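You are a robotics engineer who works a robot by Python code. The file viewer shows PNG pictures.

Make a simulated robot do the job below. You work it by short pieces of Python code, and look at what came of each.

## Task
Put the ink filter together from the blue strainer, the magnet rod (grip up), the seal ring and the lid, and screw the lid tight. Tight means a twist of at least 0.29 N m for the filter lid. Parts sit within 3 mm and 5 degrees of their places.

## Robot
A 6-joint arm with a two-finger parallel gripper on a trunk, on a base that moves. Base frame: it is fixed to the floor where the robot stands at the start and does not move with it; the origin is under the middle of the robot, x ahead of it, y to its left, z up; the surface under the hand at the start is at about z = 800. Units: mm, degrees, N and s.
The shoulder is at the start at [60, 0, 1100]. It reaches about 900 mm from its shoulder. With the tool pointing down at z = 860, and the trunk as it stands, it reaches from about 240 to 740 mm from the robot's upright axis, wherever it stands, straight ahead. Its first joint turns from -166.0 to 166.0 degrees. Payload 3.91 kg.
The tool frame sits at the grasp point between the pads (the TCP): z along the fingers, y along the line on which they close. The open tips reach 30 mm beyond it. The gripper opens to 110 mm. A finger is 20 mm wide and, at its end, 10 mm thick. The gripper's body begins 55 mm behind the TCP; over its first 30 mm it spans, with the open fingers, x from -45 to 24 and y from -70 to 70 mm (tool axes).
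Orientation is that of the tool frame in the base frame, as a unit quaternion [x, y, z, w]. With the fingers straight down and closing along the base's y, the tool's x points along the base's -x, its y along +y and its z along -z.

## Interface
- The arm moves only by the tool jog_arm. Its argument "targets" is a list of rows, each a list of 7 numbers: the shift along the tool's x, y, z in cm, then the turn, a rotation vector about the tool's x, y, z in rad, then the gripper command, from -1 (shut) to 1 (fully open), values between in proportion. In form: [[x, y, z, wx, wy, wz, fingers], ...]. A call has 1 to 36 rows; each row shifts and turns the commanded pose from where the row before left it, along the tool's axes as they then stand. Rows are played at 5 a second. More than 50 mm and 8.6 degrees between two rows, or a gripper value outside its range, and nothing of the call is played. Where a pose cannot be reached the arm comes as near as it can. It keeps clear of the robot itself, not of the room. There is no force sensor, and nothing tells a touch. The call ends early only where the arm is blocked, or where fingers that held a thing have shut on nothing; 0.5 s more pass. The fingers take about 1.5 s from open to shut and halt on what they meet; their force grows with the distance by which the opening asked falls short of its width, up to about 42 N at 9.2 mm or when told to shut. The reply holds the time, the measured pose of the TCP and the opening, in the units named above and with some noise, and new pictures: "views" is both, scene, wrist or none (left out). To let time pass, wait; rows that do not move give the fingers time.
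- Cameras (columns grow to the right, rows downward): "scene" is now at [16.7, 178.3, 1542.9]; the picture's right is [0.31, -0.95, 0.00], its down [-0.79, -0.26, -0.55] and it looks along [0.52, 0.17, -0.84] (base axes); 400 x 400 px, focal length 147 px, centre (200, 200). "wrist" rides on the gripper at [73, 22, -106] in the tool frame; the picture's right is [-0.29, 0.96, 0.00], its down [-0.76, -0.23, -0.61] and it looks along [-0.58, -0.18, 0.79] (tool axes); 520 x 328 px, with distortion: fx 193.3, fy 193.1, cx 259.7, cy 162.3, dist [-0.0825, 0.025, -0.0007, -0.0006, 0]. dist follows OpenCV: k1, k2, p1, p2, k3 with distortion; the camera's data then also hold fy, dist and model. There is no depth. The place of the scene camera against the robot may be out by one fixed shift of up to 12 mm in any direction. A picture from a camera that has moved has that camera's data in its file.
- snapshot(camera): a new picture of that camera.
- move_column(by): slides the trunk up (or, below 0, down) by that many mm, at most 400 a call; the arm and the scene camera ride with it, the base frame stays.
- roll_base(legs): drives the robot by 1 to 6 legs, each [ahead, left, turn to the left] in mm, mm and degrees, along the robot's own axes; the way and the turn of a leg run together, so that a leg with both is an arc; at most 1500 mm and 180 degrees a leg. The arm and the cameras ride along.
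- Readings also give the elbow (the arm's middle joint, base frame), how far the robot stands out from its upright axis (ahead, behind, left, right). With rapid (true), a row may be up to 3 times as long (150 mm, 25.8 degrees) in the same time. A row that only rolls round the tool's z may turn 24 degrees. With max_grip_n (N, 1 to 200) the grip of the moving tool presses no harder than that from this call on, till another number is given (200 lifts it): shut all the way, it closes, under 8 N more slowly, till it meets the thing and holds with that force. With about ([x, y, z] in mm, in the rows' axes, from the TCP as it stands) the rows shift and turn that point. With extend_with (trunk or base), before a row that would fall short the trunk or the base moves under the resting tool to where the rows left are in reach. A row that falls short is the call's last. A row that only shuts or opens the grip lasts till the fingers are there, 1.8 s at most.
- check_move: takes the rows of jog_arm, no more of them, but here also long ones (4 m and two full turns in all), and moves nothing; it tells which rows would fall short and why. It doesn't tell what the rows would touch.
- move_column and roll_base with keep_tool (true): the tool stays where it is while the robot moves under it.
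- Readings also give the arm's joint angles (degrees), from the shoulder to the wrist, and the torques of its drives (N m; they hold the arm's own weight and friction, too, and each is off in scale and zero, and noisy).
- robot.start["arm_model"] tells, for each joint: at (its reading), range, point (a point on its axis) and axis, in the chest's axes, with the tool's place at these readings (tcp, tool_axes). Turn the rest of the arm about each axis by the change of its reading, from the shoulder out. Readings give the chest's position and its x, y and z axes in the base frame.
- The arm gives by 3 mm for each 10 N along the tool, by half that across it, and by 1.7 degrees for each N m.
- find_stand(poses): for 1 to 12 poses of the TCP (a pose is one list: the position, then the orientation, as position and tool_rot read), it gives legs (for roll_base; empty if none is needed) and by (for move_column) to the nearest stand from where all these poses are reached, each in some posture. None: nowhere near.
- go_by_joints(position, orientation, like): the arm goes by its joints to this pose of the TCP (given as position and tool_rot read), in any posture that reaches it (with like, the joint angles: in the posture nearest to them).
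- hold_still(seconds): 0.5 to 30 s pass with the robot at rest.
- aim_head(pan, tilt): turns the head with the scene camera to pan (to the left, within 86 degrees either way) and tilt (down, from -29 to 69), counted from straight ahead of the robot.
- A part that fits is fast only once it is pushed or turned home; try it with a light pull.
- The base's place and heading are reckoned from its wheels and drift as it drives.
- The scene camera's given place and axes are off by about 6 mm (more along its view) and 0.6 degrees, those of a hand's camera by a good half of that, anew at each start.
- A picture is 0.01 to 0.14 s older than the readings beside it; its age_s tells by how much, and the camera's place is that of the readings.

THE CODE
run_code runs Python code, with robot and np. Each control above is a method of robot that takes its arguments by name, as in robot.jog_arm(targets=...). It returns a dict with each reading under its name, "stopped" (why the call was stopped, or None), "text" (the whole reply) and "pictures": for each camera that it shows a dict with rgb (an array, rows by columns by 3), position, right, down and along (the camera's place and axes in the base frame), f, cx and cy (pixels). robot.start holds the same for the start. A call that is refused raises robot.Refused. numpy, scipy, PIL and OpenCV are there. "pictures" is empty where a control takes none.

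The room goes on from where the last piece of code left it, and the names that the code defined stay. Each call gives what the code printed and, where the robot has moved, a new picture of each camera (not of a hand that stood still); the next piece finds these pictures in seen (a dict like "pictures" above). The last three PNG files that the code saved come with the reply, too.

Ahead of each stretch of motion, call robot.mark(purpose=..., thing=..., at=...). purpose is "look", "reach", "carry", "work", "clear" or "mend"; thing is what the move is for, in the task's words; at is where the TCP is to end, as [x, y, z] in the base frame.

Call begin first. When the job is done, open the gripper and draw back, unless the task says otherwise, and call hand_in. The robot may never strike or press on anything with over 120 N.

Request:
begin()

```text
The code runs in /workdir/runs/start0.
time_s: 0.0
position: [448.9, -120.8, 1151.2]
tool_rot: [0.0, 1.0, -0.001, 0.0]
grip_width: 110.0
joint angles: [17.5, 18.0, 0.0, 83.9, 0.0, 78.1, -17.5]
joint torques: [-0.24, -9.83, -0.57, -8.19, -0.05, -0.04, -0.01]
elbow: [137.8, -25.0, 1457.6]
trunk travel left (down, up): [-540.0, 50.0]
robot x, y, heading: [-1.9, 1.7, 0.2]
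stands out: [497.0, 296.0, 296.0, 296.0]
chest position: [1.7, 0.5, 1100.6]
chest axes: [[1.0, 0.0, -0.0005], [0.0, 1.0, -0.0002], [0.0005, 0.0002, 1.0]]
head pan, tilt: [18.3, 56.8]
at 0 s; pictures: scene, wrist
```

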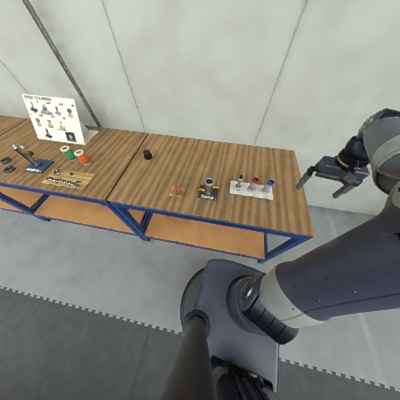

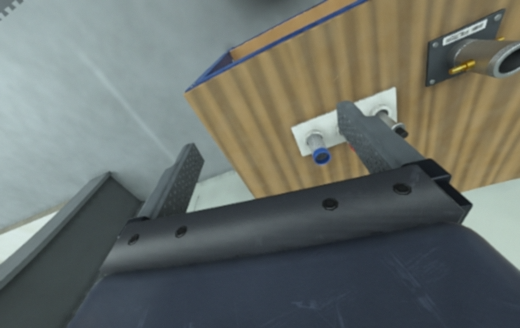

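```python
import numpy as np, cv2
from PIL import Image
print({k:v for k,v in robot.start.items() if k not in('pictures',)})
p=robot.start['pictures']
for c in p:
    print(c,{k:v for k,v in p[c].items() if k!='rgb'})
def crop(img,x0,y0,x1,y1,s,name):
    im=Image.fromarray(np.asarray(img).astype(np.uint8)).crop((x0,y0,x1,y1))
    im=im.resize((im.width*s,im.height*s),Image.BICUBIC); im.save(name)
crop(p['scene']['rgb'],130,130,310,230,6,'a.png')
crop(p['wrist']['rgb'],260,0,520,200,4,'b.png')
crop(p['scene']['rgb'],0,80,130,210,7,'c.png')
```

```text
{'stopped': None, 'text': 'time_s: 0.0\nposition: [448.9, -120.8, 1151.2]\ntool_rot: [0.0, 1.0, -0.001, 0.0]\ngrip_width: 110.0\njoint angles: [17.5, 18.0, 0.0, 83.9, 0.0, 78.1, -17.5]\njoint torques: [-0.24, -9.83, -0.57, -8.19, -0.05, -0.04, -0.01]\nelbow: [137.8, -25.0, 1457.6]\ntrunk travel left (down, up): [-540.0, 50.0]\nrobot x, y, heading: [-1.9, 1.7, 0.2]\nstands out: [497.0, 296.0, 296.0, 296.0]\nchest position: [1.7, 0.5, 1100.6]\nchest axes: [[1.0, 0.0, -0.0005], [0.0, 1.0, -0.0002], [0.0005, 0.0002, 1.0]]\nhead pan, tilt: [18.3, 56.8]', 'time_s': 0.0, 'position': [448.9, -120.8, 1151.2], 'tool_rot': [0.0, 1.0, -0.001, 0.0], 'grip_width': 110.0, 'joint angles': [17.5, 18.0, 0.0, 83.9, 0.0, 78.1, -17.5], 'joint torques': [-0.24, -9.83, -0.57, -8.19, -0.05, -0.04, -0.01], 'elbow': [137.8, -25.0, 1457.6], 'trunk travel left (down, up)': [-540.0, 50.0], 'robot x, y, heading': [-1.9, 1.7, 0.2], 'stands out': [497.0, 296.0, 296.0, 296.0], 'chest position': [1.7, 0.5, 1100.6], 'chest axes': [[1.0, 0.0, -0.0005], [0.0, 1.0, -0.0002], [0.0005, 0.0002, 1.0]], 'head pan, tilt': [18.3, 56.8], 'arm_model': {'at': [17.48, 18.02, 0.0, 83.94, 0.0, 78.05, -17.48], 'range': [[-164.0, 164.0], [-84.0, 118.0], [0.0, 0.0], [2.0, 152.0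], [-164.0, 164.0], [-115.0, 115.0], [-172.0, 172.0]], 'point': [[59.6, -0.2, -165.4], [59.5, -0.2, 0.2], [91.6, -10.4, 104.0], [139.5, -25.6, 355.7], [233.9, -55.3, 304.1], [447.1, -122.4, 256.8], [447.2, -122.4, 186.8]], 'axis': [[0.0005, 0.0002, -1.0], [0.3003, 0.9538, 0.0004], [0.0, 0.0, 0.0], [0.3003, 0.9538, 0.0004], [0.9332, -0.2938, -0.2068], [0.3003, 0.9538, 0.0003], [0.0003, 0.0002, -1.0]], 'slides': [False, False, False, False, False, False, False], 'tcp': [447.2, -122.4, 51.8], 'tool_axes': [[-1.0, 0.0, -0.0003], [0.0, 1.0, 0.0002], [0.0003, 0.0002, -1.0]]}}
scene {'position': array([  16.7,  178.3, 1542.9]), 'right': array([ 3.139e-01, -9.495e-01,  1.000e-04]), 'down': array([-0.7945, -0.2627, -0.5475]), 'along': array([ 0.5199,  0.1718, -0.8368]), 'f': 147.0, 'cx': 200.0, 'cy': 200.0, 'age_s': 0.041}
wrist {'position': array([ 375.3, -100.7, 1256.5]), 'right': array([2.894e-01, 9.572e-01, 5.000e-04]), 'down': array([ 0.7607, -0.2303,  0.6068]), 'along': array([ 0.581 , -0.1753, -0.7949]), 'f': 193.3, 'cx': 259.7, 'cy': 162.3, 'fy': 193.1, 'dist': array([-0.0825,  0.025 , -0.0007, -0.0006,  0.    ]), 'model': 'radial', 'age_s': 0.036}
at 0 s; pictures: a.png, b.png, c.png
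```

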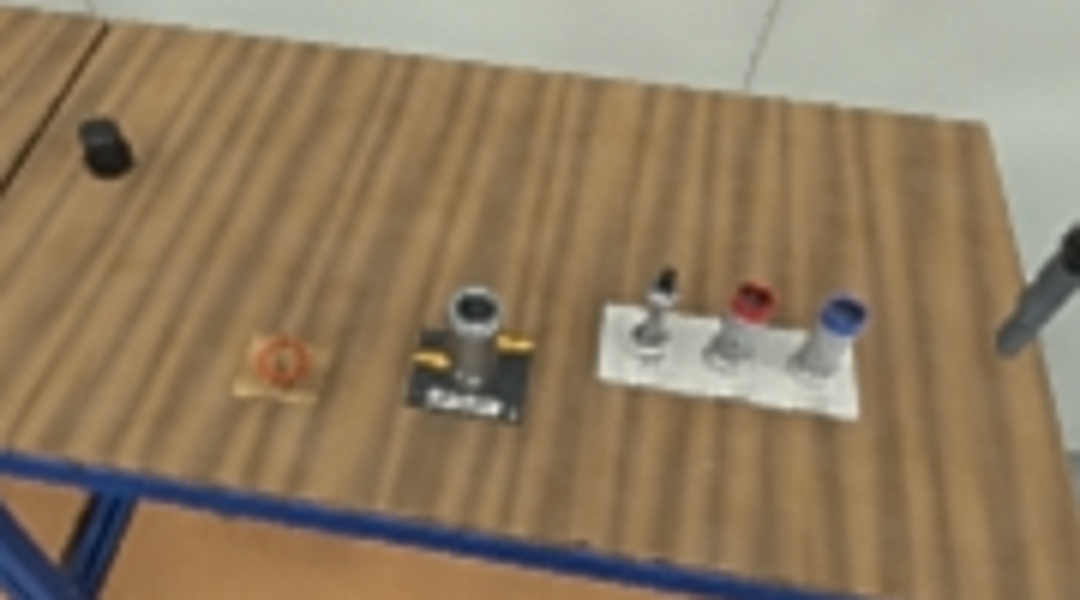

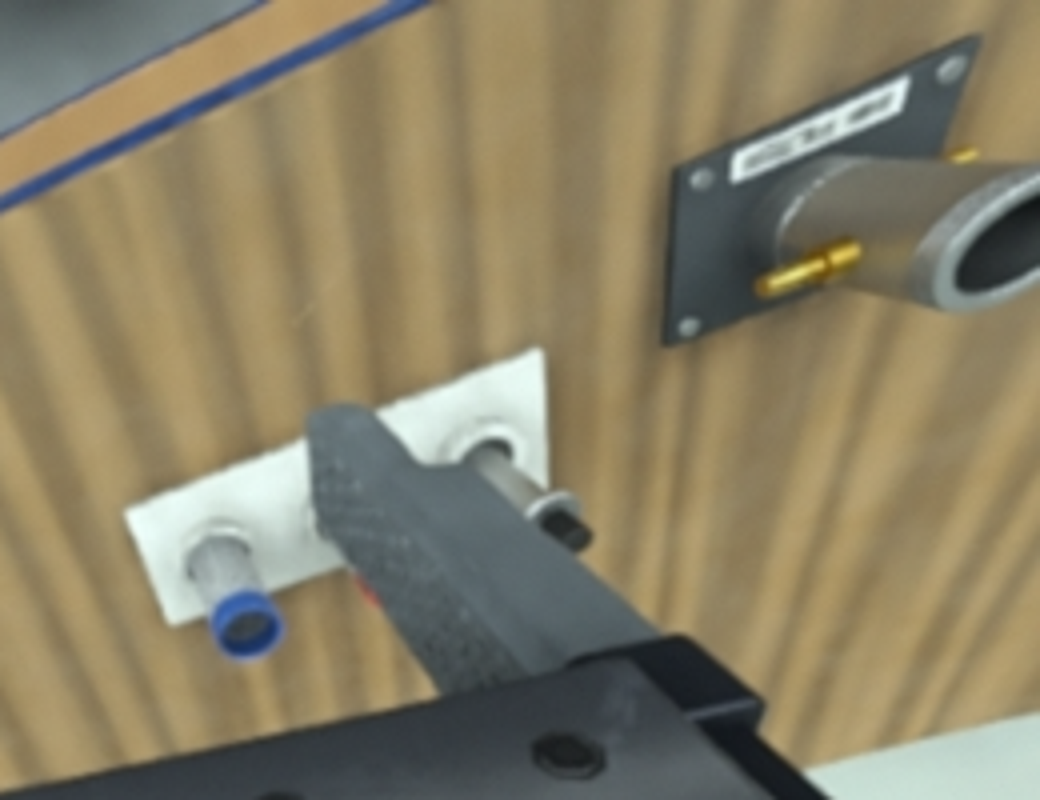

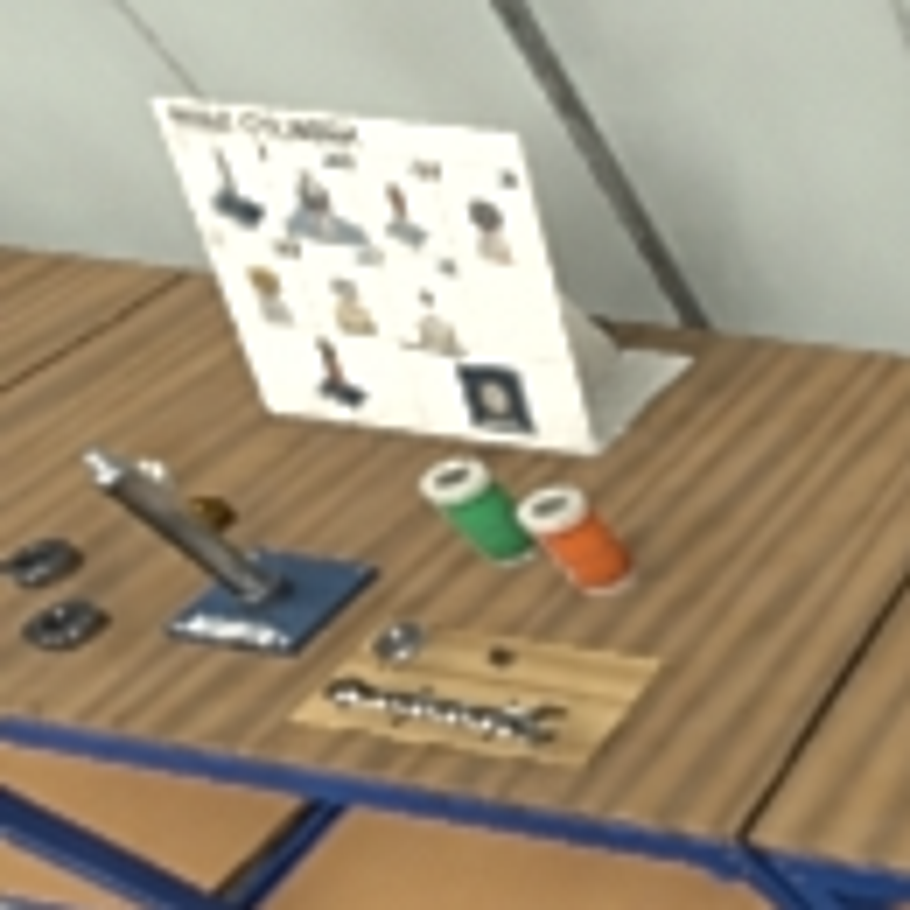

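```python
from scipy.spatial.transform import Rotation as Rot
def ray(cam,u,v):
    if 'dist' in cam:
        K=np.array([[cam['f'],0,cam['cx']],[0,cam['fy'],cam['cy']],[0,0,1]])
        xy=cv2.undistortPointsIter(np.array([[[u,v]]],float),K,np.array(cam['dist']),None,None,(3,50,1e-9))[0,0]
    else: xy=((u-cam['cx'])/cam['f'],(v-cam['cy'])/cam['f'])
    d=cam['along']+xy[0]*cam['right']+xy[1]*cam['down']
    return np.array(cam['position'],float),d/np.linalg.norm(d)
def onz(cam,u,v,z):
    o,d=ray(cam,u,v); return o+d*(z-o[2])/d[2]
def proj(cam,P):
    P=np.atleast_2d(P)-cam['position']
    z=P@cam['along']; x=P@cam['right']/z; y=P@cam['down']/z
    if 'dist' in cam:
        k1,k2,p1,p2,k3=cam['dist']; r2=x*x+y*y; s=1+k1*r2+k2*r2*r2+k3*r2**3
        x,y=x*s+2*p1*x*y+p2*(r2+2*x*x), y*s+p1*(r2+2*y*y)+2*p2*x*y
    return np.c_[cam['cx']+cam['f']*x, cam['cy']+cam.get('fy',cam['f'])*y]
def tri(obs):
    A=np.zeros((3,3));b=np.zeros(3);rs=[]
    for cam,u,v in obs:
        o,d=ray(cam,u,v);M=np.eye(3)-np.outer(d,d);A+=M;b+=M@o;rs.append((o,M))
    X=np.linalg.solve(A,b)
    return X.round(1),[round(float(np.linalg.norm(M@(X-o))),1) for o,M in rs]
def avg(camn,n=8):
    ims=[];cs=[]
    for i in range(n):
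        c=robot.snapshot(camera=camn)['pictures'][camn]; ims.append(c['rgb'].astype(float));cs.append(c)
    c=dict(c);c['rgb']=np.mean(ims,0)
    for k in('position','right','down','along'): c[k]=np.mean([q[k] for q in cs],0)
    return c
S0=avg('scene',12);W0=avg('wrist',8)
def crop(img,x0,y0,x1,y1,s,name,g=1.0):
    a=(np.clip(np.asarray(img,float)/255,0,1)**g*255).astype(np.float32)[y0:y1,x0:x1]
    a=cv2.resize(a,None,fx=s,fy=s,interpolation=cv2.INTER_CUBIC)
    Image.fromarray(np.clip(a,0,255).astype(np.uint8)).save(name)
crop(S0['rgb'],160,165,230,210,14,'a.png')
crop(S0['rgb'],220,165,290,210,14,'b.png')
crop(S0['rgb'],130,140,170,170,20,'c.png',0.6)
print('blue top',tri([(S0,130+843/6-.5,130+315/6-.5),(W0,260+246/4-.5,627/4-.5)]))
print('rack corner',tri([(S0,130+858/6-.5,130+419/6-.5),(W0,260+124/4-.5,513/4-.5)]))
print('rack corner',tri([(S0,130+599/6-.5,130+378/6-.5),(W0,260+541/4-.5,347/4-.5)]))
print('rod top',tri([(S0,130+668/6-.5,130+273/6-.5),(W0,260+577/4-.5,538/4-.5)]))
print('housing top',tri([(S0,130+476/6-.5,130+308/6-.5),(W0,260+1020/4-.5,240/4-.5)]))
print('plate corner',tri([(S0,130+521/6-.5,130+425/6-.5),(W0,260+673/4-.5,167/4-.5)]))
print('ring',onz(S0,130+283/6-.5,130+361/6-.5,820),'lid',onz(S0,130+108/6-.5,130+160/6-.5,800))
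print(robot.snapshot(camera='scene')['text'])
```

```text
blue top (array([678.2, -36.2, 877.9]), [0.6, 0.6])
rack corner (array([631.9, -90.2, 785.3]), [0.8, 0.8])
rack corner (array([587.9, 173.5, 798. ]), [2.2, 2.2])
rod top (array([647.8, 137.7, 908.5]), [1.4, 1.4])
housing top (array([549.5, 301.7, 905.4]), [1.8, 1.8])
plate corner (array([508.4, 236. , 794.2]), [2.1, 2.1])
ring [492.93234788 487.06345319 820.        ] lid [727.75077814 828.18203531 800.        ]
taken
at 0 s; pictures: a.png, b.png, c.png
```

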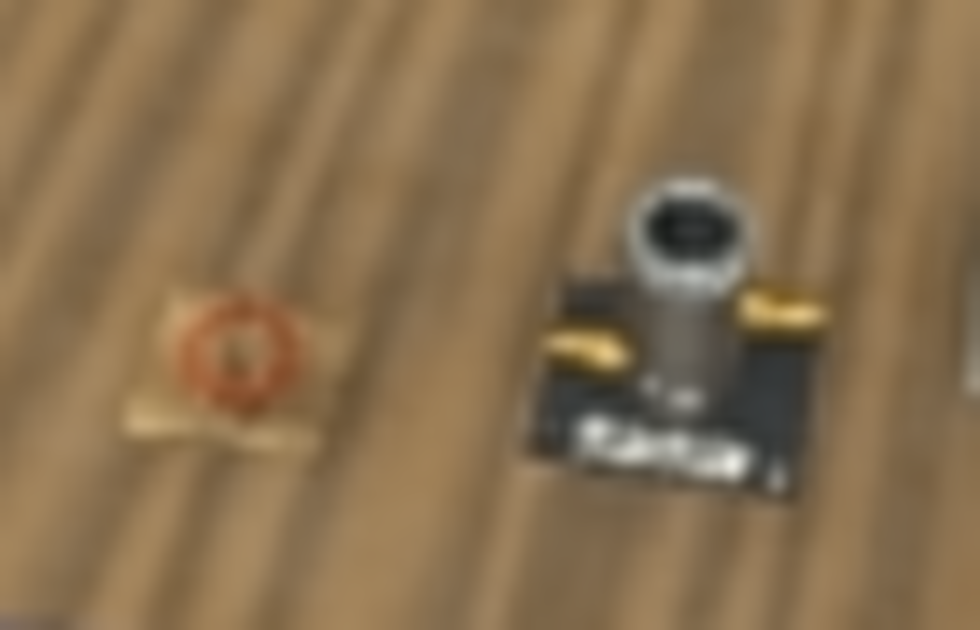

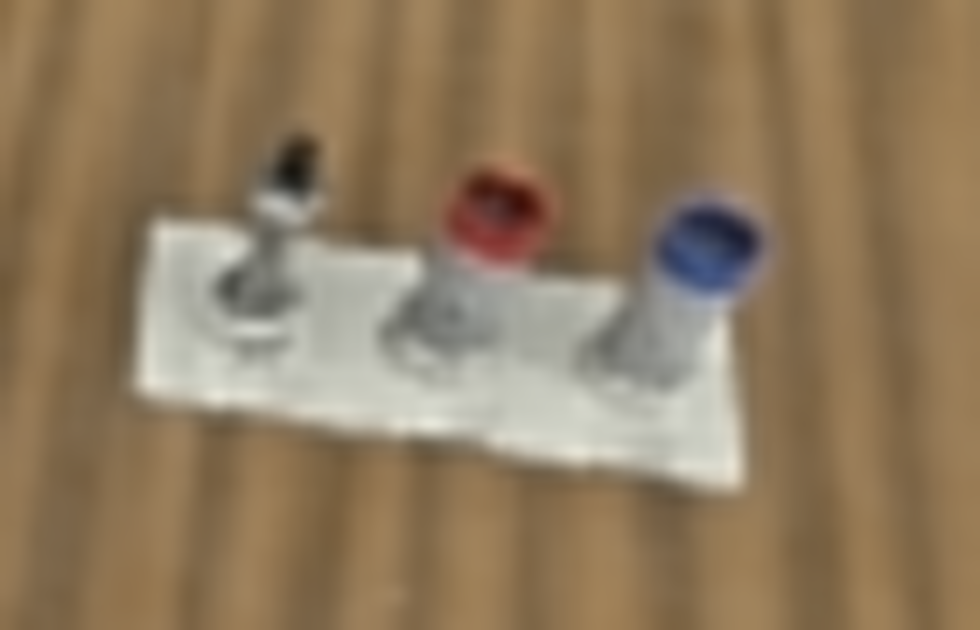

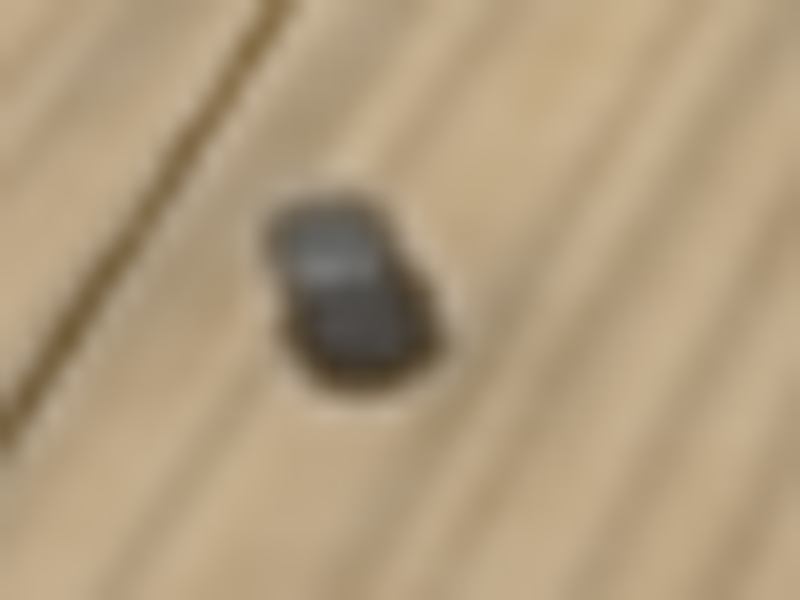

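```python
crop(S0['rgb'],60,110,330,300,4,'a.png')
for uv in [(313,237),(108,201),(200,217.5),(295,150),(147,133)]:
    print(uv,onz(S0,*uv,795).round())
for uv in [(185,92),(360,2)]:
    print(uv,onz(W0,*uv,795).round())
print(tri([(S0,313,237),(W0,185,92)]))
q=[0,1,0,0]
for poses in ([[678,-36,870]+q,[678,-36,1020]+q,[648,138,900]+q,[550,302,1030]+q,[493,487,830]+q],
   [[550,302,1000]+q,[493,487,830]+q,[728,828,850]+q],[[728,828,850]+q],
   [[678,-36,870]+q,[550,302,1000]+q,[493,487,830]+q,[728,828,850]+q]):
    print(robot.find_stand(poses=poses)['text'])
```

```text
(313, 237) [ 447. -301.  795.]
(108, 201) [300. 858. 795.]
(200, 217.5) [369. 295. 795.]
(295, 150) [1158. -227.  795.]
(147, 133) [996. 986. 795.]
(185, 92) [ 459. -312.  795.]
(360, 2) [400.  92. 795.]
(array([ 465.2, -323.9,  763.2]), [2.6, 2.6])
legs: [[75.0, 75.0, 0.0]]
by: 0.0
legs: None
by: None
legs: None
by: None
legs: None
by: None
at 0 s; pictures: scene, wrist, a.png
```

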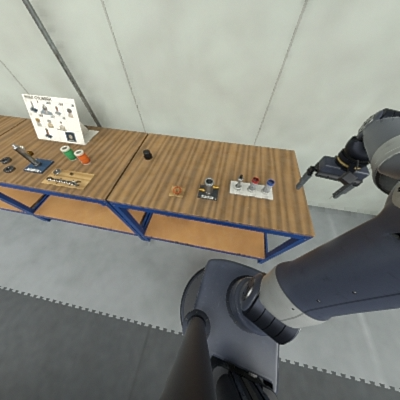

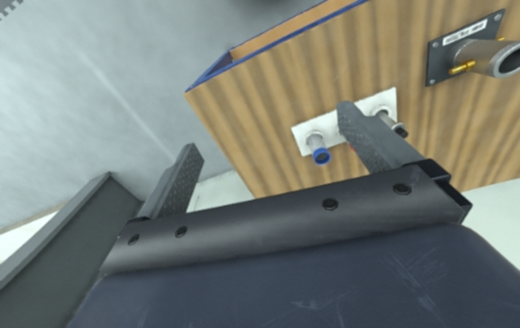

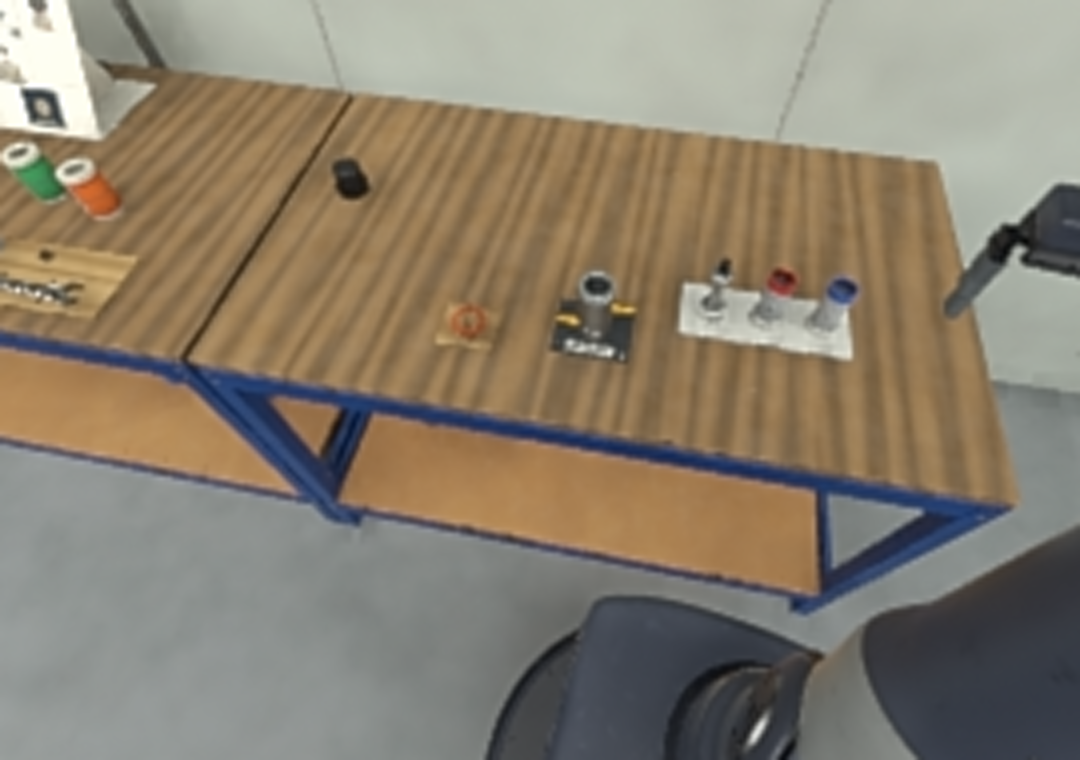

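```python
R0=np.array([[-1,0,0],[0,1,0],[0,0,-1.]])
def Ryaw(a): return Rot.from_euler('z',a,degrees=True).as_matrix()@R0
cmd={'p':np.array(robot.start['position'],float),'R':Rot.from_quat(robot.start['tool_rot']).as_matrix(),'g':1.0}
last={'r':robot.start}
def gw(w): return float(np.clip(w/55-1,-1,1))
def rows_from(poses):
    p,R=cmd['p'].copy(),cmd['R'].copy();rows=[]
    for P,Q,g in poses:
        rows.append([*(R.T@(P-p)/10),*Rot.from_matrix(R.T@Q).as_rotvec(),g]);p,R=P,Q
    return [[float(x) for x in r] for r in rows]
def path(pts,R=None,g=None,step=35,astep=6.5,blend=40,nmin=2):
    pts=[cmd['p']]+[np.array(p,float) for p in pts]
    R=cmd['R'] if R is None else R; g=cmd['g'] if g is None else g
    D=[pts[0]]
    for i in range(1,len(pts)-1):
        a,b,c=pts[i-1],pts[i],pts[i+1]
        r=min(blend,np.linalg.norm(b-a)/2,np.linalg.norm(c-b)/2)
        A=b+(a-b)/np.linalg.norm(a-b)*r;C=b+(c-b)/np.linalg.norm(c-b)*r
        for t in np.linspace(0,1,12): D.append((1-t)**2*A+2*t*(1-t)*b+t*t*C)
    D.append(pts[-1]);D=np.array(D)
    s=np.r_[0,np.cumsum(np.linalg.norm(np.diff(D,axis=0),axis=1)+1e-9)]
    rv=Rot.from_matrix(R@cmd['R'].T).as_rotvec()
    n=int(max(nmin,np.ceil(1.33*max(s[-1]/step,np.degrees(np.linalg.norm(rv))/astep))))
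    tt=np.linspace(0,1,401);v=np.minimum(1,np.minimum(tt,1-tt)/0.25);u=np.cumsum(v);u/=u[-1]
    out=[]
    for k in range(1,n+1):
        f=np.interp(k/n,tt,u)
        P=np.array([np.interp(f*s[-1],s,D[:,j]) for j in range(3)])
        out.append((P,Rot.from_rotvec(rv*f).as_matrix()@cmd['R'],g))
    return out
def show(r):
    R=Rot.from_quat(r['tool_rot']).as_matrix()
    print('t',r['time_s'],'stop',r['stopped'],'pos',r['position'],'err',(np.array(r['position'])-cmd['p']).round(1),'aerr',np.degrees(Rot.from_matrix(R@cmd['R'].T).as_rotvec()).round(2),'w',r['grip_width'])
    print('  q',r['joint angles'],'tau',r['joint torques'])
def play(poses,**kw):
    rows=rows_from(poses)
    r=robot.jog_arm(targets=rows,**kw)
    cmd['p'],cmd['R'],cmd['g']=poses[-1][0].copy(),poses[-1][1].copy(),poses[-1][2]
    last['r']=r;show(r)
    if r['stopped']: print(r['text'])
    return r
def go(pts,R=None,g=None,step=35,astep=6.5,blend=40,nmin=2,**kw):
    return play(path(pts,R,g,step,astep,blend,nmin),**kw)
V={}
def look(name,n=6):
    c=avg('wrist',n);c['tcp']=np.array(last['r']['position']);c['R']=Rot.from_quat(last['r']['tool_rot']).as_matrix();c['w']=last['r']['grip_width'];c['cmd']=cmd['p'].copy();V[name]=c;return c
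look('w0')
print(robot.check_move(targets=rows_from([(np.array(P,float),R0,0.5) for P in [(678,-36,870),(678,-36,1040),(550,302,1040),(550,302,900),(493,487,830)]]))['text'])
robot.mark(purpose='reach',thing='blue strainer',at=[672,-36,965])
go([(672,-36,965)],R0,gw(76))
c=look('w1')
crop(c['rgb'],0,0,520,328,2,'a.png')
crop(c['rgb'],190,40,340,170,7,'b.png')
```

```text
every row is in reach
t 3.5 stop None pos [670.3, -36.8, 965.4] err [-1.7 -0.8  0.4] aerr [-0.11  0.11  0.  ] w 75.8
  q [3.5, 60.4, 0.0, 48.1, 0.0, 71.5, -3.5] tau [-0.33, -20.54, -0.6, -7.55, -0.08, -0.12, -0.06]
at 4 s; pictures: scene, wrist, a.png, b.png
```

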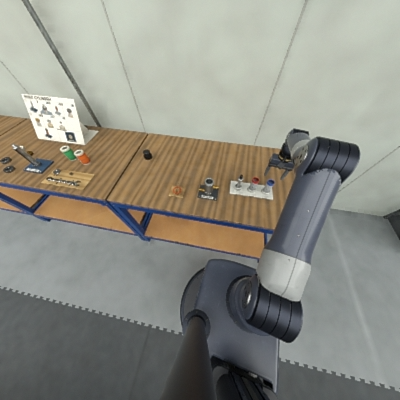

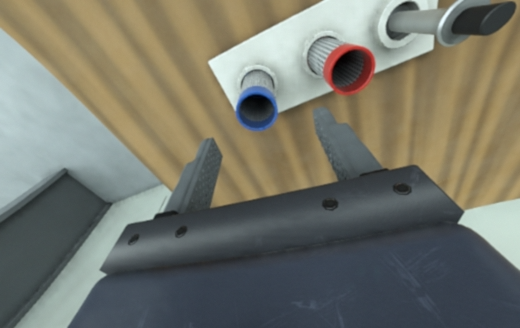

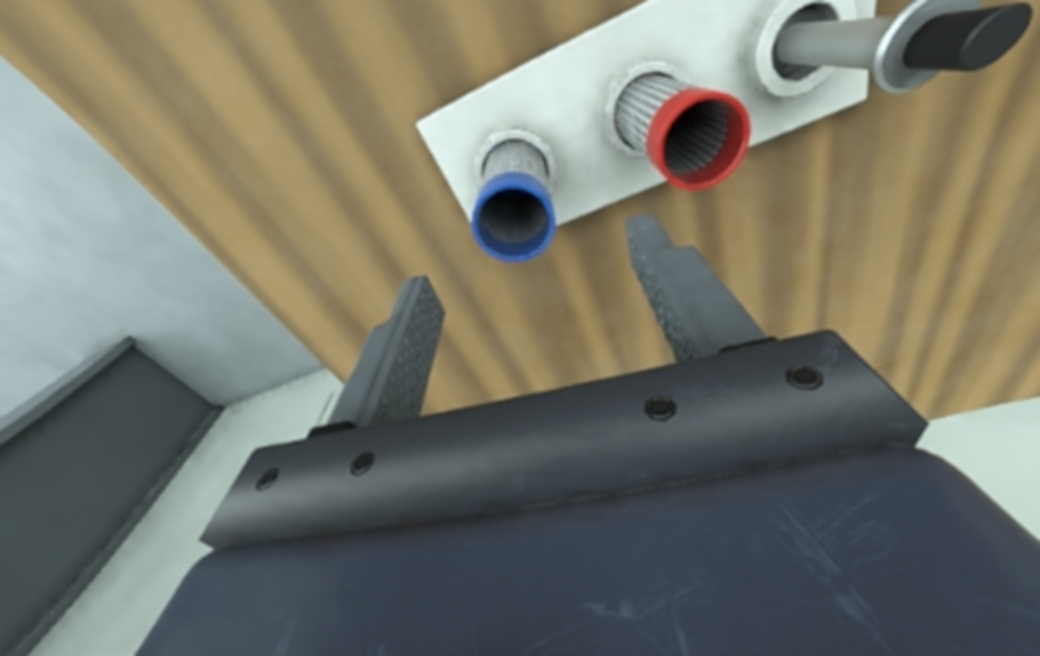

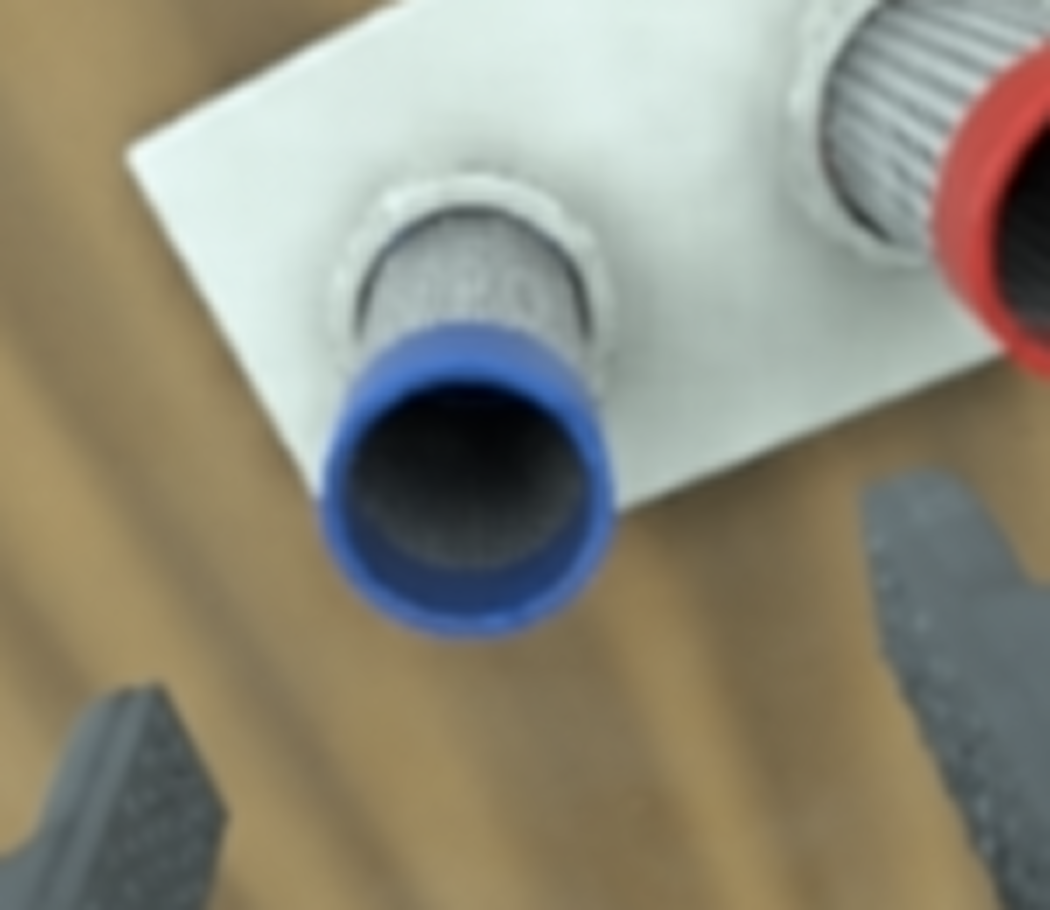

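```python
def ov(cam,box,s,name,curves=(),g=1.0,pts=(),grid=True):
    x0,y0,x1,y1=box
    a=(np.clip(np.asarray(cam['rgb'],float)/255,0,1)**g*255).astype(np.float32)[y0:y1,x0:x1]
    a=np.clip(cv2.resize(a,None,fx=s,fy=s,interpolation=cv2.INTER_CUBIC),0,255).astype(np.uint8).copy()
    cols=[(255,0,0),(0,255,0),(255,255,0),(255,0,255),(0,255,255),(255,128,0)]
    for i,C in enumerate(curves):
        uv=(proj(cam,C)-[x0,y0]+.5)*s-.5
        cv2.polylines(a,[np.round(uv*16).astype(np.int32)],False,cols[i%6],1,cv2.LINE_AA,4)
    for uv in pts:
        q=(np.array(uv)-[x0,y0]+.5)*s-.5;cv2.circle(a,(int(round(q[0])),int(round(q[1]))),2,(255,0,0),-1)
    if grid:
        for u in range((x0//10+1)*10,x1,10):
            X=int((u-x0+.5)*s);cv2.line(a,(X,0),(X,6),(255,255,255),1);cv2.putText(a,str(u),(X-12,18),0,.38,(255,255,0),1)
        for v in range((y0//10+1)*10,y1,10):
            Y=int((v-y0+.5)*s);cv2.line(a,(0,Y),(6,Y),(255,255,255),1);cv2.putText(a,str(v),(8,Y+4),0,.38,(255,255,0),1)
    Image.fromarray(a).save(name)
def circ(c,r,n=72):
    t=np.linspace(0,2*np.pi,n+1);return np.c_[c[0]+r*np.cos(t),c[1]+r*np.sin(t),np.full(n+1,c[2])]
def fing(c,w=None):
    w=c['w'] if w is None else w;out=[]
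    for sg in(1,-1):
        for y in(w/2,w/2+10):
            L=np.array([[10,sg*y,-30],[10,sg*y,30],[-10,sg*y,30],[-10,sg*y,-30]])
            out.append(c['tcp']+L@c['R'].T)
    return out
for k,n in(('w0','a.png'),('w1','b.png')):
    c=V[k];print(c['R'].T@(c['position']-c['tcp']),c['R'].T@c['right'],c['R'].T@c['down'],c['R'].T@c['along'])
    ov(c,(120,85,440,225),4,n,fing(c))
print(tri([(V['w0'],260+124/4-.5,513/4-.5),(V['w1'],190+124/7-.5,40+152/7-.5)]))
print(tri([(V['w0'],260+247/4-.5,630/4-.5),(V['w1'],190+469/7-.5,40+500/7-.5)]))
ov(V['w0'],(280,70,420,175),7,'c.png')
```

```text
[  73.6          19.88936001 -105.33998936] [-0.2894      0.95719709 -0.0024144 ] [-0.7607     -0.23151314 -0.60633819] [-0.581      -0.17370985  0.79524901]
[  71.70890018   21.59109982 -104.4001822 ] [-0.28989671  0.95709671 -0.00289399] [-0.75958554 -0.23181446 -0.60775797] [-0.58228899 -0.17401101  0.79408662]
(array([620.6, -90.8, 804.1]), [0.3, 0.3])
(array([667.3, -38.8, 893.7]), [0.1, 0.1])
at 4 s; pictures: a.png, b.png, c.png
```

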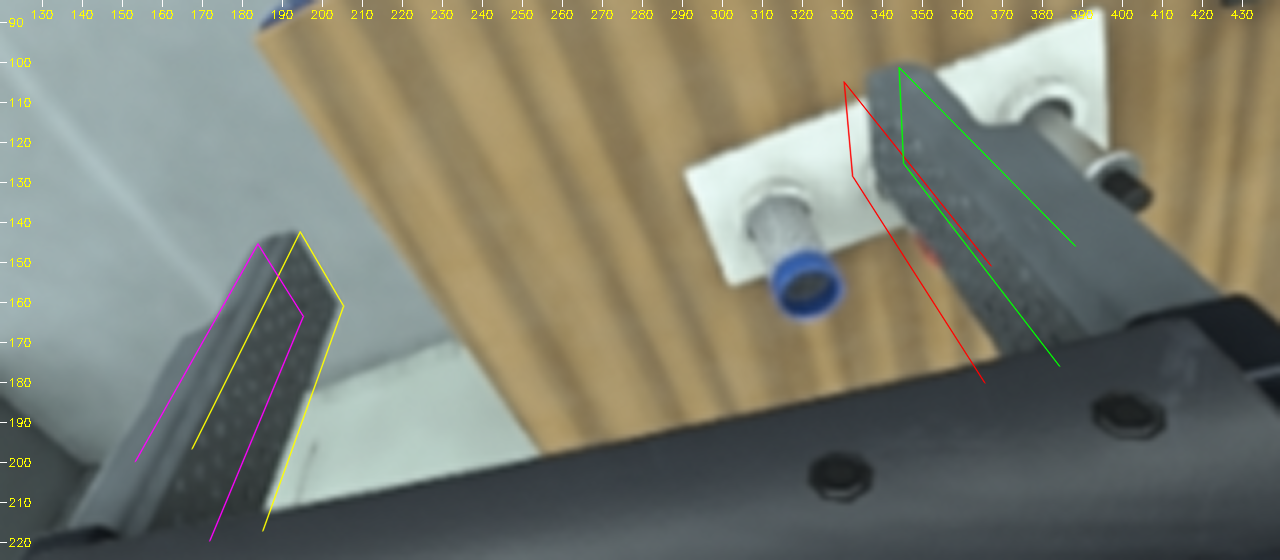

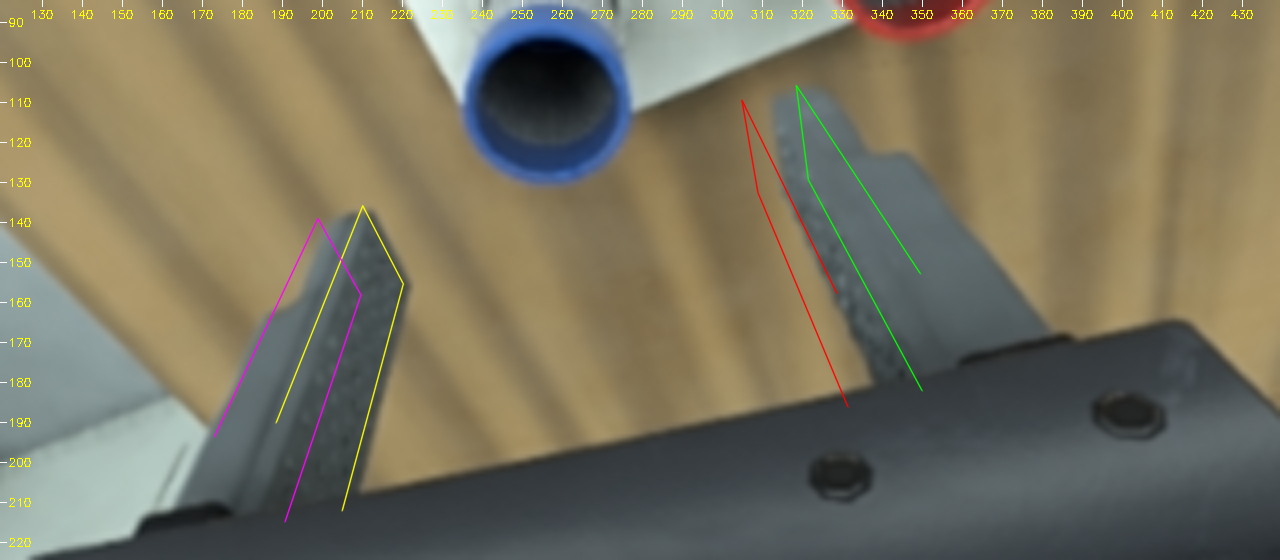

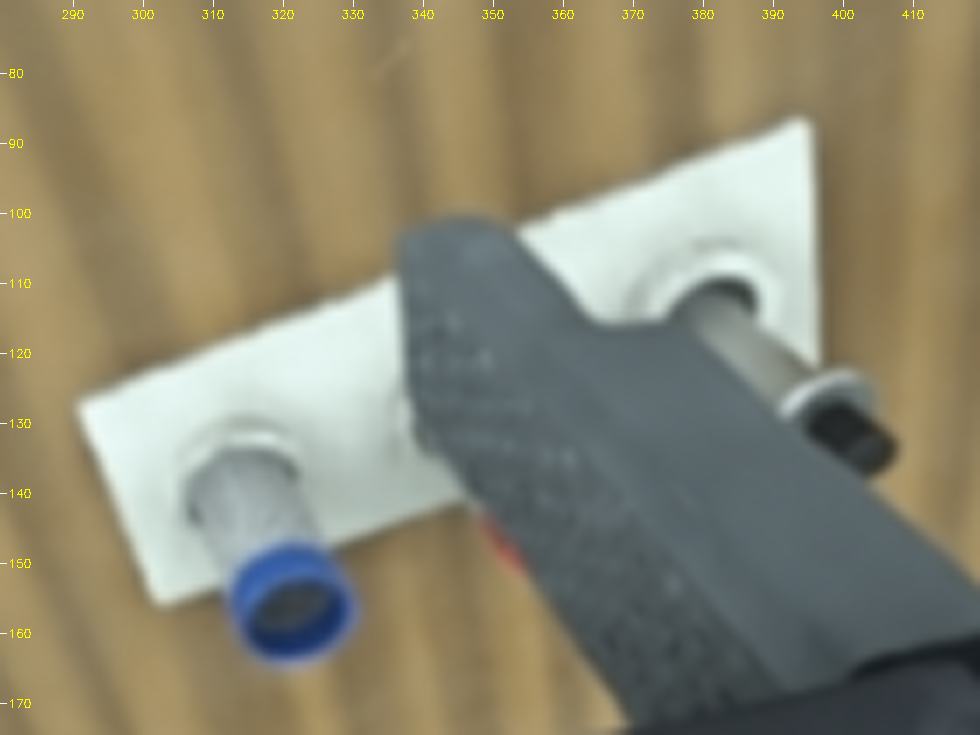

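```python
for i in range(4):
    c=robot.snapshot(camera='wrist')['pictures']['wrist'];print(c['position'],c['right'],c['along'])
print(V['w0']['position'],V['w0']['right'],V['w0']['along'])
def side(names,out):
    ims=[Image.open(n) for n in names];W=sum(i.width for i in ims);H=max(i.height for i in ims)
    o=Image.new('RGB',(W,H));x=0
    for i in ims:o.paste(i,(x,0));x+=i.width
    o.save(out)
ov(V['w0'],(155,130,220,220),9,'t1.png',g=.8);ov(V['w0'],(325,92,390,182),9,'t2.png',g=.8);side(['t1.png','t2.png'],'a.png')
ov(V['w1'],(175,128,240,218),9,'t1.png',g=.8);ov(V['w1'],(300,98,365,188),9,'t2.png',g=.8);side(['t1.png','t2.png'],'b.png')
import os;os.remove('t1.png');os.remove('t2.png')
```

```text
[ 598.8  -15.  1069.9] [2.899e-01 9.571e-01 4.000e-04] [ 0.5807 -0.1756 -0.7949]
[ 598.8  -15.  1069.9] [2.899e-01 9.571e-01 4.000e-04] [ 0.5807 -0.1756 -0.7949]
[ 598.8  -15.  1069.9] [2.899e-01 9.571e-01 4.000e-04] [ 0.5807 -0.1756 -0.7949]
[ 598.8  -15.  1069.9] [2.899e-01 9.571e-01 4.000e-04] [ 0.5807 -0.1756 -0.7949]
[ 375.3 -100.7 1256.5] [2.894e-01 9.572e-01 5.000e-04] [ 0.581  -0.1753 -0.7949]
at 4 s; pictures: a.png, b.png
```

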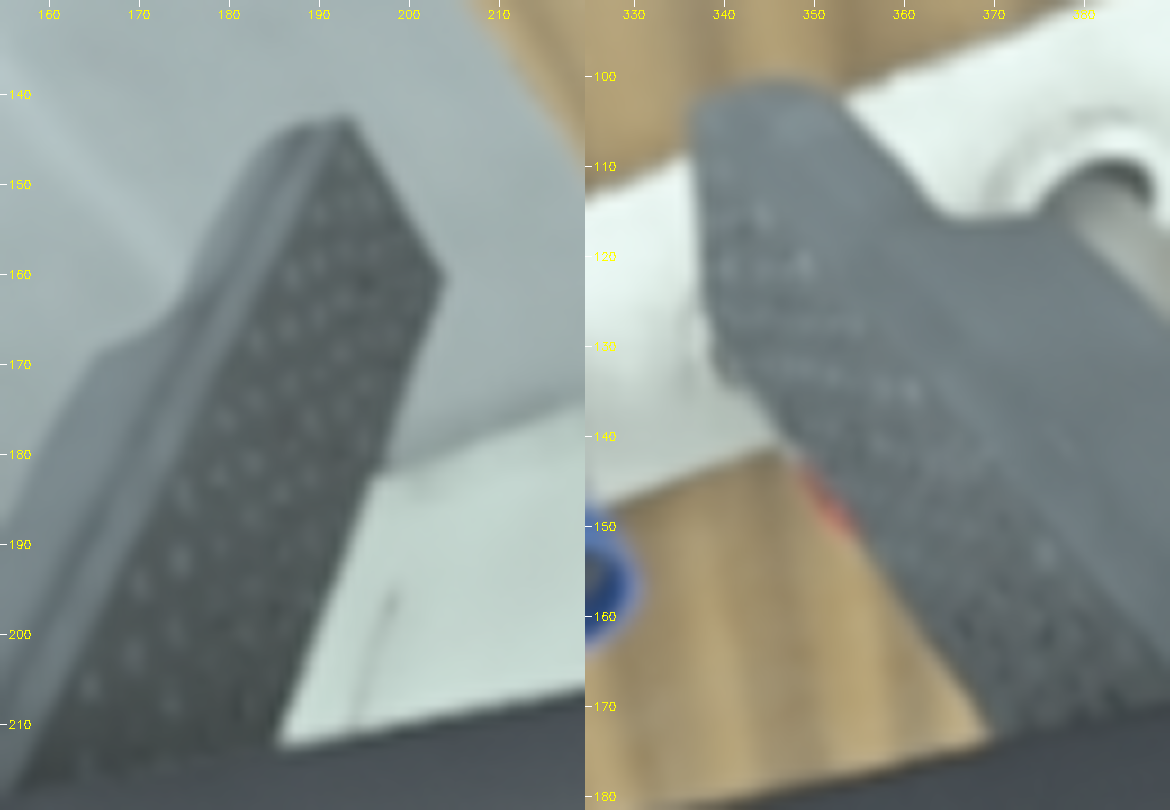

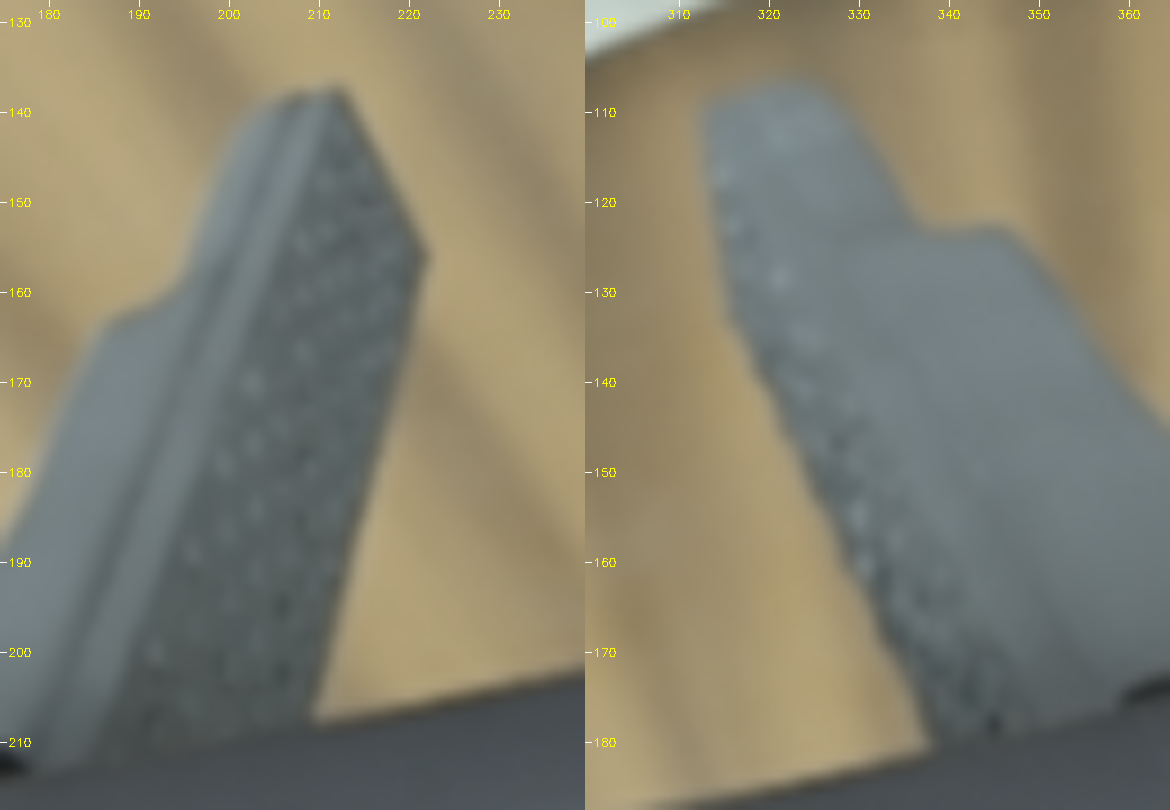

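```python
from scipy.optimize import least_squares
Rc0=R0.T@np.c_[V['w0']['right'],V['w0']['down'],V['w0']['along']];Rc0=Rot.from_matrix(Rc0).as_matrix()
pc0=np.array([73,22,-106.])
def toolcam(x):
    c={k:V['w0'][k] for k in('f','fy','cx','cy','dist')};M=Rot.from_rotvec(np.radians(x[3:6])).as_matrix()@Rc0
    c.update(position=pc0+x[:3],right=M[:,0],down=M[:,1],along=M[:,2]);return c
FP=[(1,-55,193.06,142.4),(-1,-55,204.06,160.3),(1,55,336.2,102.1),(-1,55,337.9,128.7),(1,-38,212.5,136.9),(-1,-38,222.3,156.1),(1,38,311.9,108.6),(-1,38,315.5,133.1)]
FE=[(-1,-55,185.4,212.3),(-1,55,369.7,173.5),(-1,-38,209.4,207.5),(-1,38,338.3,180.6)]
def fres(x):
    c=toolcam(x);r=[];hw=10+x[6];dy=x[7]
    for sx,y,u,v in FP: r+=list((proj(c,[sx*hw,y+np.sign(y)*dy,30])[0]-[u,v])/.5)
    for sx,y,u,v in FE:
        L=proj(c,[[sx*hw,y+np.sign(y)*dy,z] for z in(-15,-28)]);d=L[1]-L[0];d/=np.linalg.norm(d);e=np.array([u,v])-L[0];r.append((d[0]*e[1]-d[1]*e[0])/.5)
    return np.r_[r,x[:3]/6,x[3:6]/.35,x[6]/.5,x[7]/.5]
s=least_squares(fres,np.zeros(8));print(s.x.round(2),(s.fun*.5).round(1));print(np.sqrt(np.diag(np.linalg.inv(s.jac.T@s.jac))).round(2))
CAL=s.x.copy()
def pose(c):
    R=Rot.from_matrix(np.c_[c['right'],c['down'],c['along']]@Rc0.T).as_matrix();return c['position']-R@pc0,R
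def cc(c,x=None):
    if isinstance(c,str):c=V[c]
    x=CAL if x is None else x;p,R=pose(c);t=toolcam(x);d=dict(c)
    d.update(position=p+R@t['position'],right=R@t['right'],down=R@t['down'],along=R@t['along'],tcp=p,R=R);return d
print(pose(V['w0'])[0],pose(V['w1'])[0])
a,b=cc('w0'),cc('w1')
print('rack corner',tri([(a,290.3,127.3),(b,190+124/7-.5,40+152/7-.5)]))
print('blue',tri([(a,321.4,157),(b,190+469/7-.5,40+500/7-.5)]))
print('rod top',tri([(a,403.8,133.8),(b,497,18)]))
ov(b,(360,0,520,70),7,'a.png',g=.8)
ov(b,(215,50,300,140),10,'b.png',g=.8)
```

```text
[-2.78 -4.2   6.   -0.01  0.06 -0.1  -0.01  0.34] [-0.2 -0.5  0.1  0.9 -0.   0.6  0.  -1.3 -0.1 -0.6  0.3  0.4  0.2  0.4
  0.1 -0.1 -0.1 -0.1  0.1 -0.2 -0.2 -0.3  0.5 -0.   0.1 -0.1 -0.   0.3]
[0.77 0.62 1.13 0.19 0.26 0.19 0.15 0.37]
[ 448.3 -122.7 1150.5] [671.76822223 -37.04112746 963.88666478]
rack corner (array([623.2, -95.1, 795.5]), [0.2, 0.2])
blue (array([669.5, -42.5, 888.1]), [0.5, 0.5])
rod top (array([643.2, 129.7, 910.2]), [1.9, 1.9])
at 4 s; pictures: a.png, b.png
```

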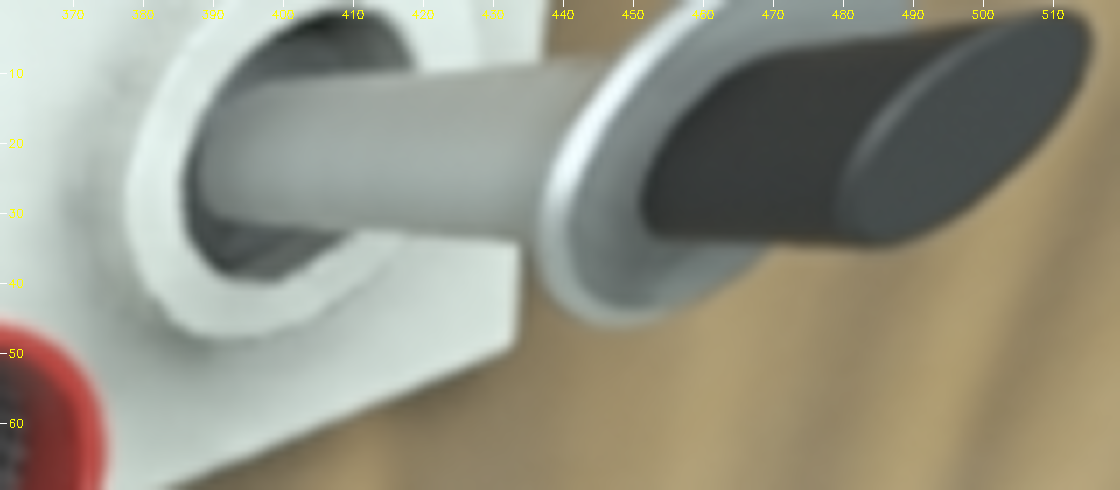

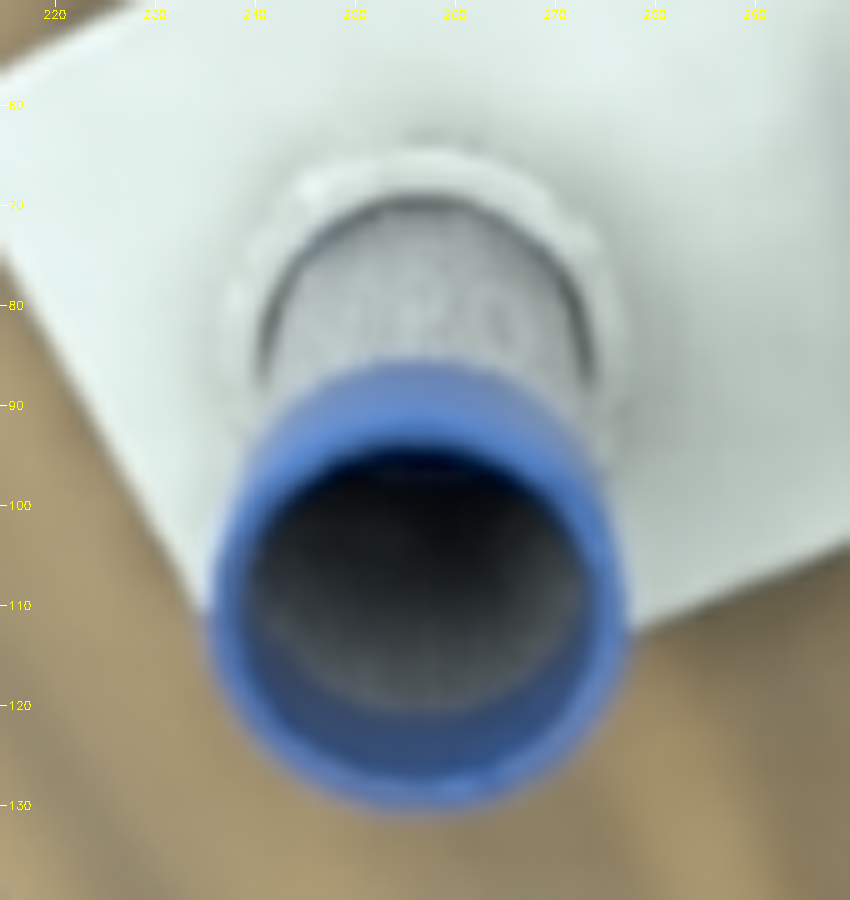

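```python
from scipy.ndimage import map_coordinates
def edges(cam,c,r,arcs=((0,360),),win=2.5,sign=0,chan=None,dstep=6):
    img=np.asarray(cam['rgb'],float);out=[]
    for a0,a1 in arcs:
        for t in np.radians(np.arange(a0,a1,dstep)):
            e=np.array([np.cos(t),np.sin(t),0]);P=np.array(c)+r*e
            u,u2,u3=proj(cam,[P,P+.1*np.array([-e[1],e[0],0]),P+.1*e]);tn=(u2-u)/np.linalg.norm(u2-u);n=np.array([tn[1],-tn[0]]);n*=np.sign(n@(u3-u))
            ss=np.arange(-win-.5,win+.51,.1);q=u+ss[:,None]*n
            if q.min()<0 or q[:,0].max()>img.shape[1]-1 or q[:,1].max()>img.shape[0]-1: continue
            pr=np.stack([map_coordinates(img[...,k],[q[:,1],q[:,0]],order=1) for k in range(3)],1)
            d=pr[10:]-pr[:-10]
            gm=np.linalg.norm(d,axis=1) if sign==0 else sign*(d@(np.ones(3)/3 if chan is None else np.array(chan,float)))
            i=gm.argmax()
            if i in(0,len(gm)-1) or gm[i]<3: continue
            w=np.clip(gm-.6*gm[i],0,None)*(abs(np.arange(len(gm))-i)<13)
            out.append(u+n*(w@ss[5:-5]/w.sum()))
    return np.array(out)
def cres(cam,pts,c,r):
    P=np.array([onz(cam,u,v,c[2]) for u,v in pts]);e=P-c;e/=np.linalg.norm(e,axis=1)[:,None]
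    Q=c+r*e;u=proj(cam,Q);t=proj(cam,Q+.1*np.c_[-e[:,1],e[:,0],0*e[:,0]])-u;t/=np.linalg.norm(t,axis=1)[:,None];d=pts-u
    return d[:,0]*t[:,1]-d[:,1]*t[:,0]
def fitc(obs,c,r,fz=False,fr=False):
    f=lambda x:np.r_[np.concatenate([cres(cam,np.array(p),x[:3],x[3]) for cam,p in obs]),(x[2]-c[2])*(100 if fz else 0),(x[3]-r)*(300 if fr else 0)]
    s=least_squares(f,np.r_[c,r].astype(float),loss='soft_l1',f_scale=.5)
    print('fit',s.x.round(2),'rms',round(float(np.sqrt(np.mean(s.fun**2))),2),'n',len(s.fun)-2);return s.x
ea=edges(a,(669.5,-42.5,888),20,((-100,100),),2,-1,(-1,0,1));eb=edges(b,(669.5,-42.5,888),20,((-110,70),),2,-1,(-1,0,1))
x=fitc([(a,ea),(b,eb)],(669.5,-42.5,888),20)
eb2=edges(b,x[:3],16.8,win=1.5,sign=1);x2=fitc([(b,eb2)],x[:3],16.8,fz=True)
ov(b,(215,50,300,140),10,'b.png',[circ(x[:3],x[3]),circ(x2[:3],x2[3]),circ(x[:3]-[0,0,16],x[3]),circ(x[:3]-[0,0,75],21)],pts=list(eb)+list(eb2))
ov(a,(415,0,520,95),10,'a.png',g=.7)
```

```text
fit [668.11 -42.36 893.11  20.03] rms 0.19 n 64
fit [668.42 -42.72 893.11  16.72] rms 0.13 n 54
at 4 s; pictures: b.png, a.png
```

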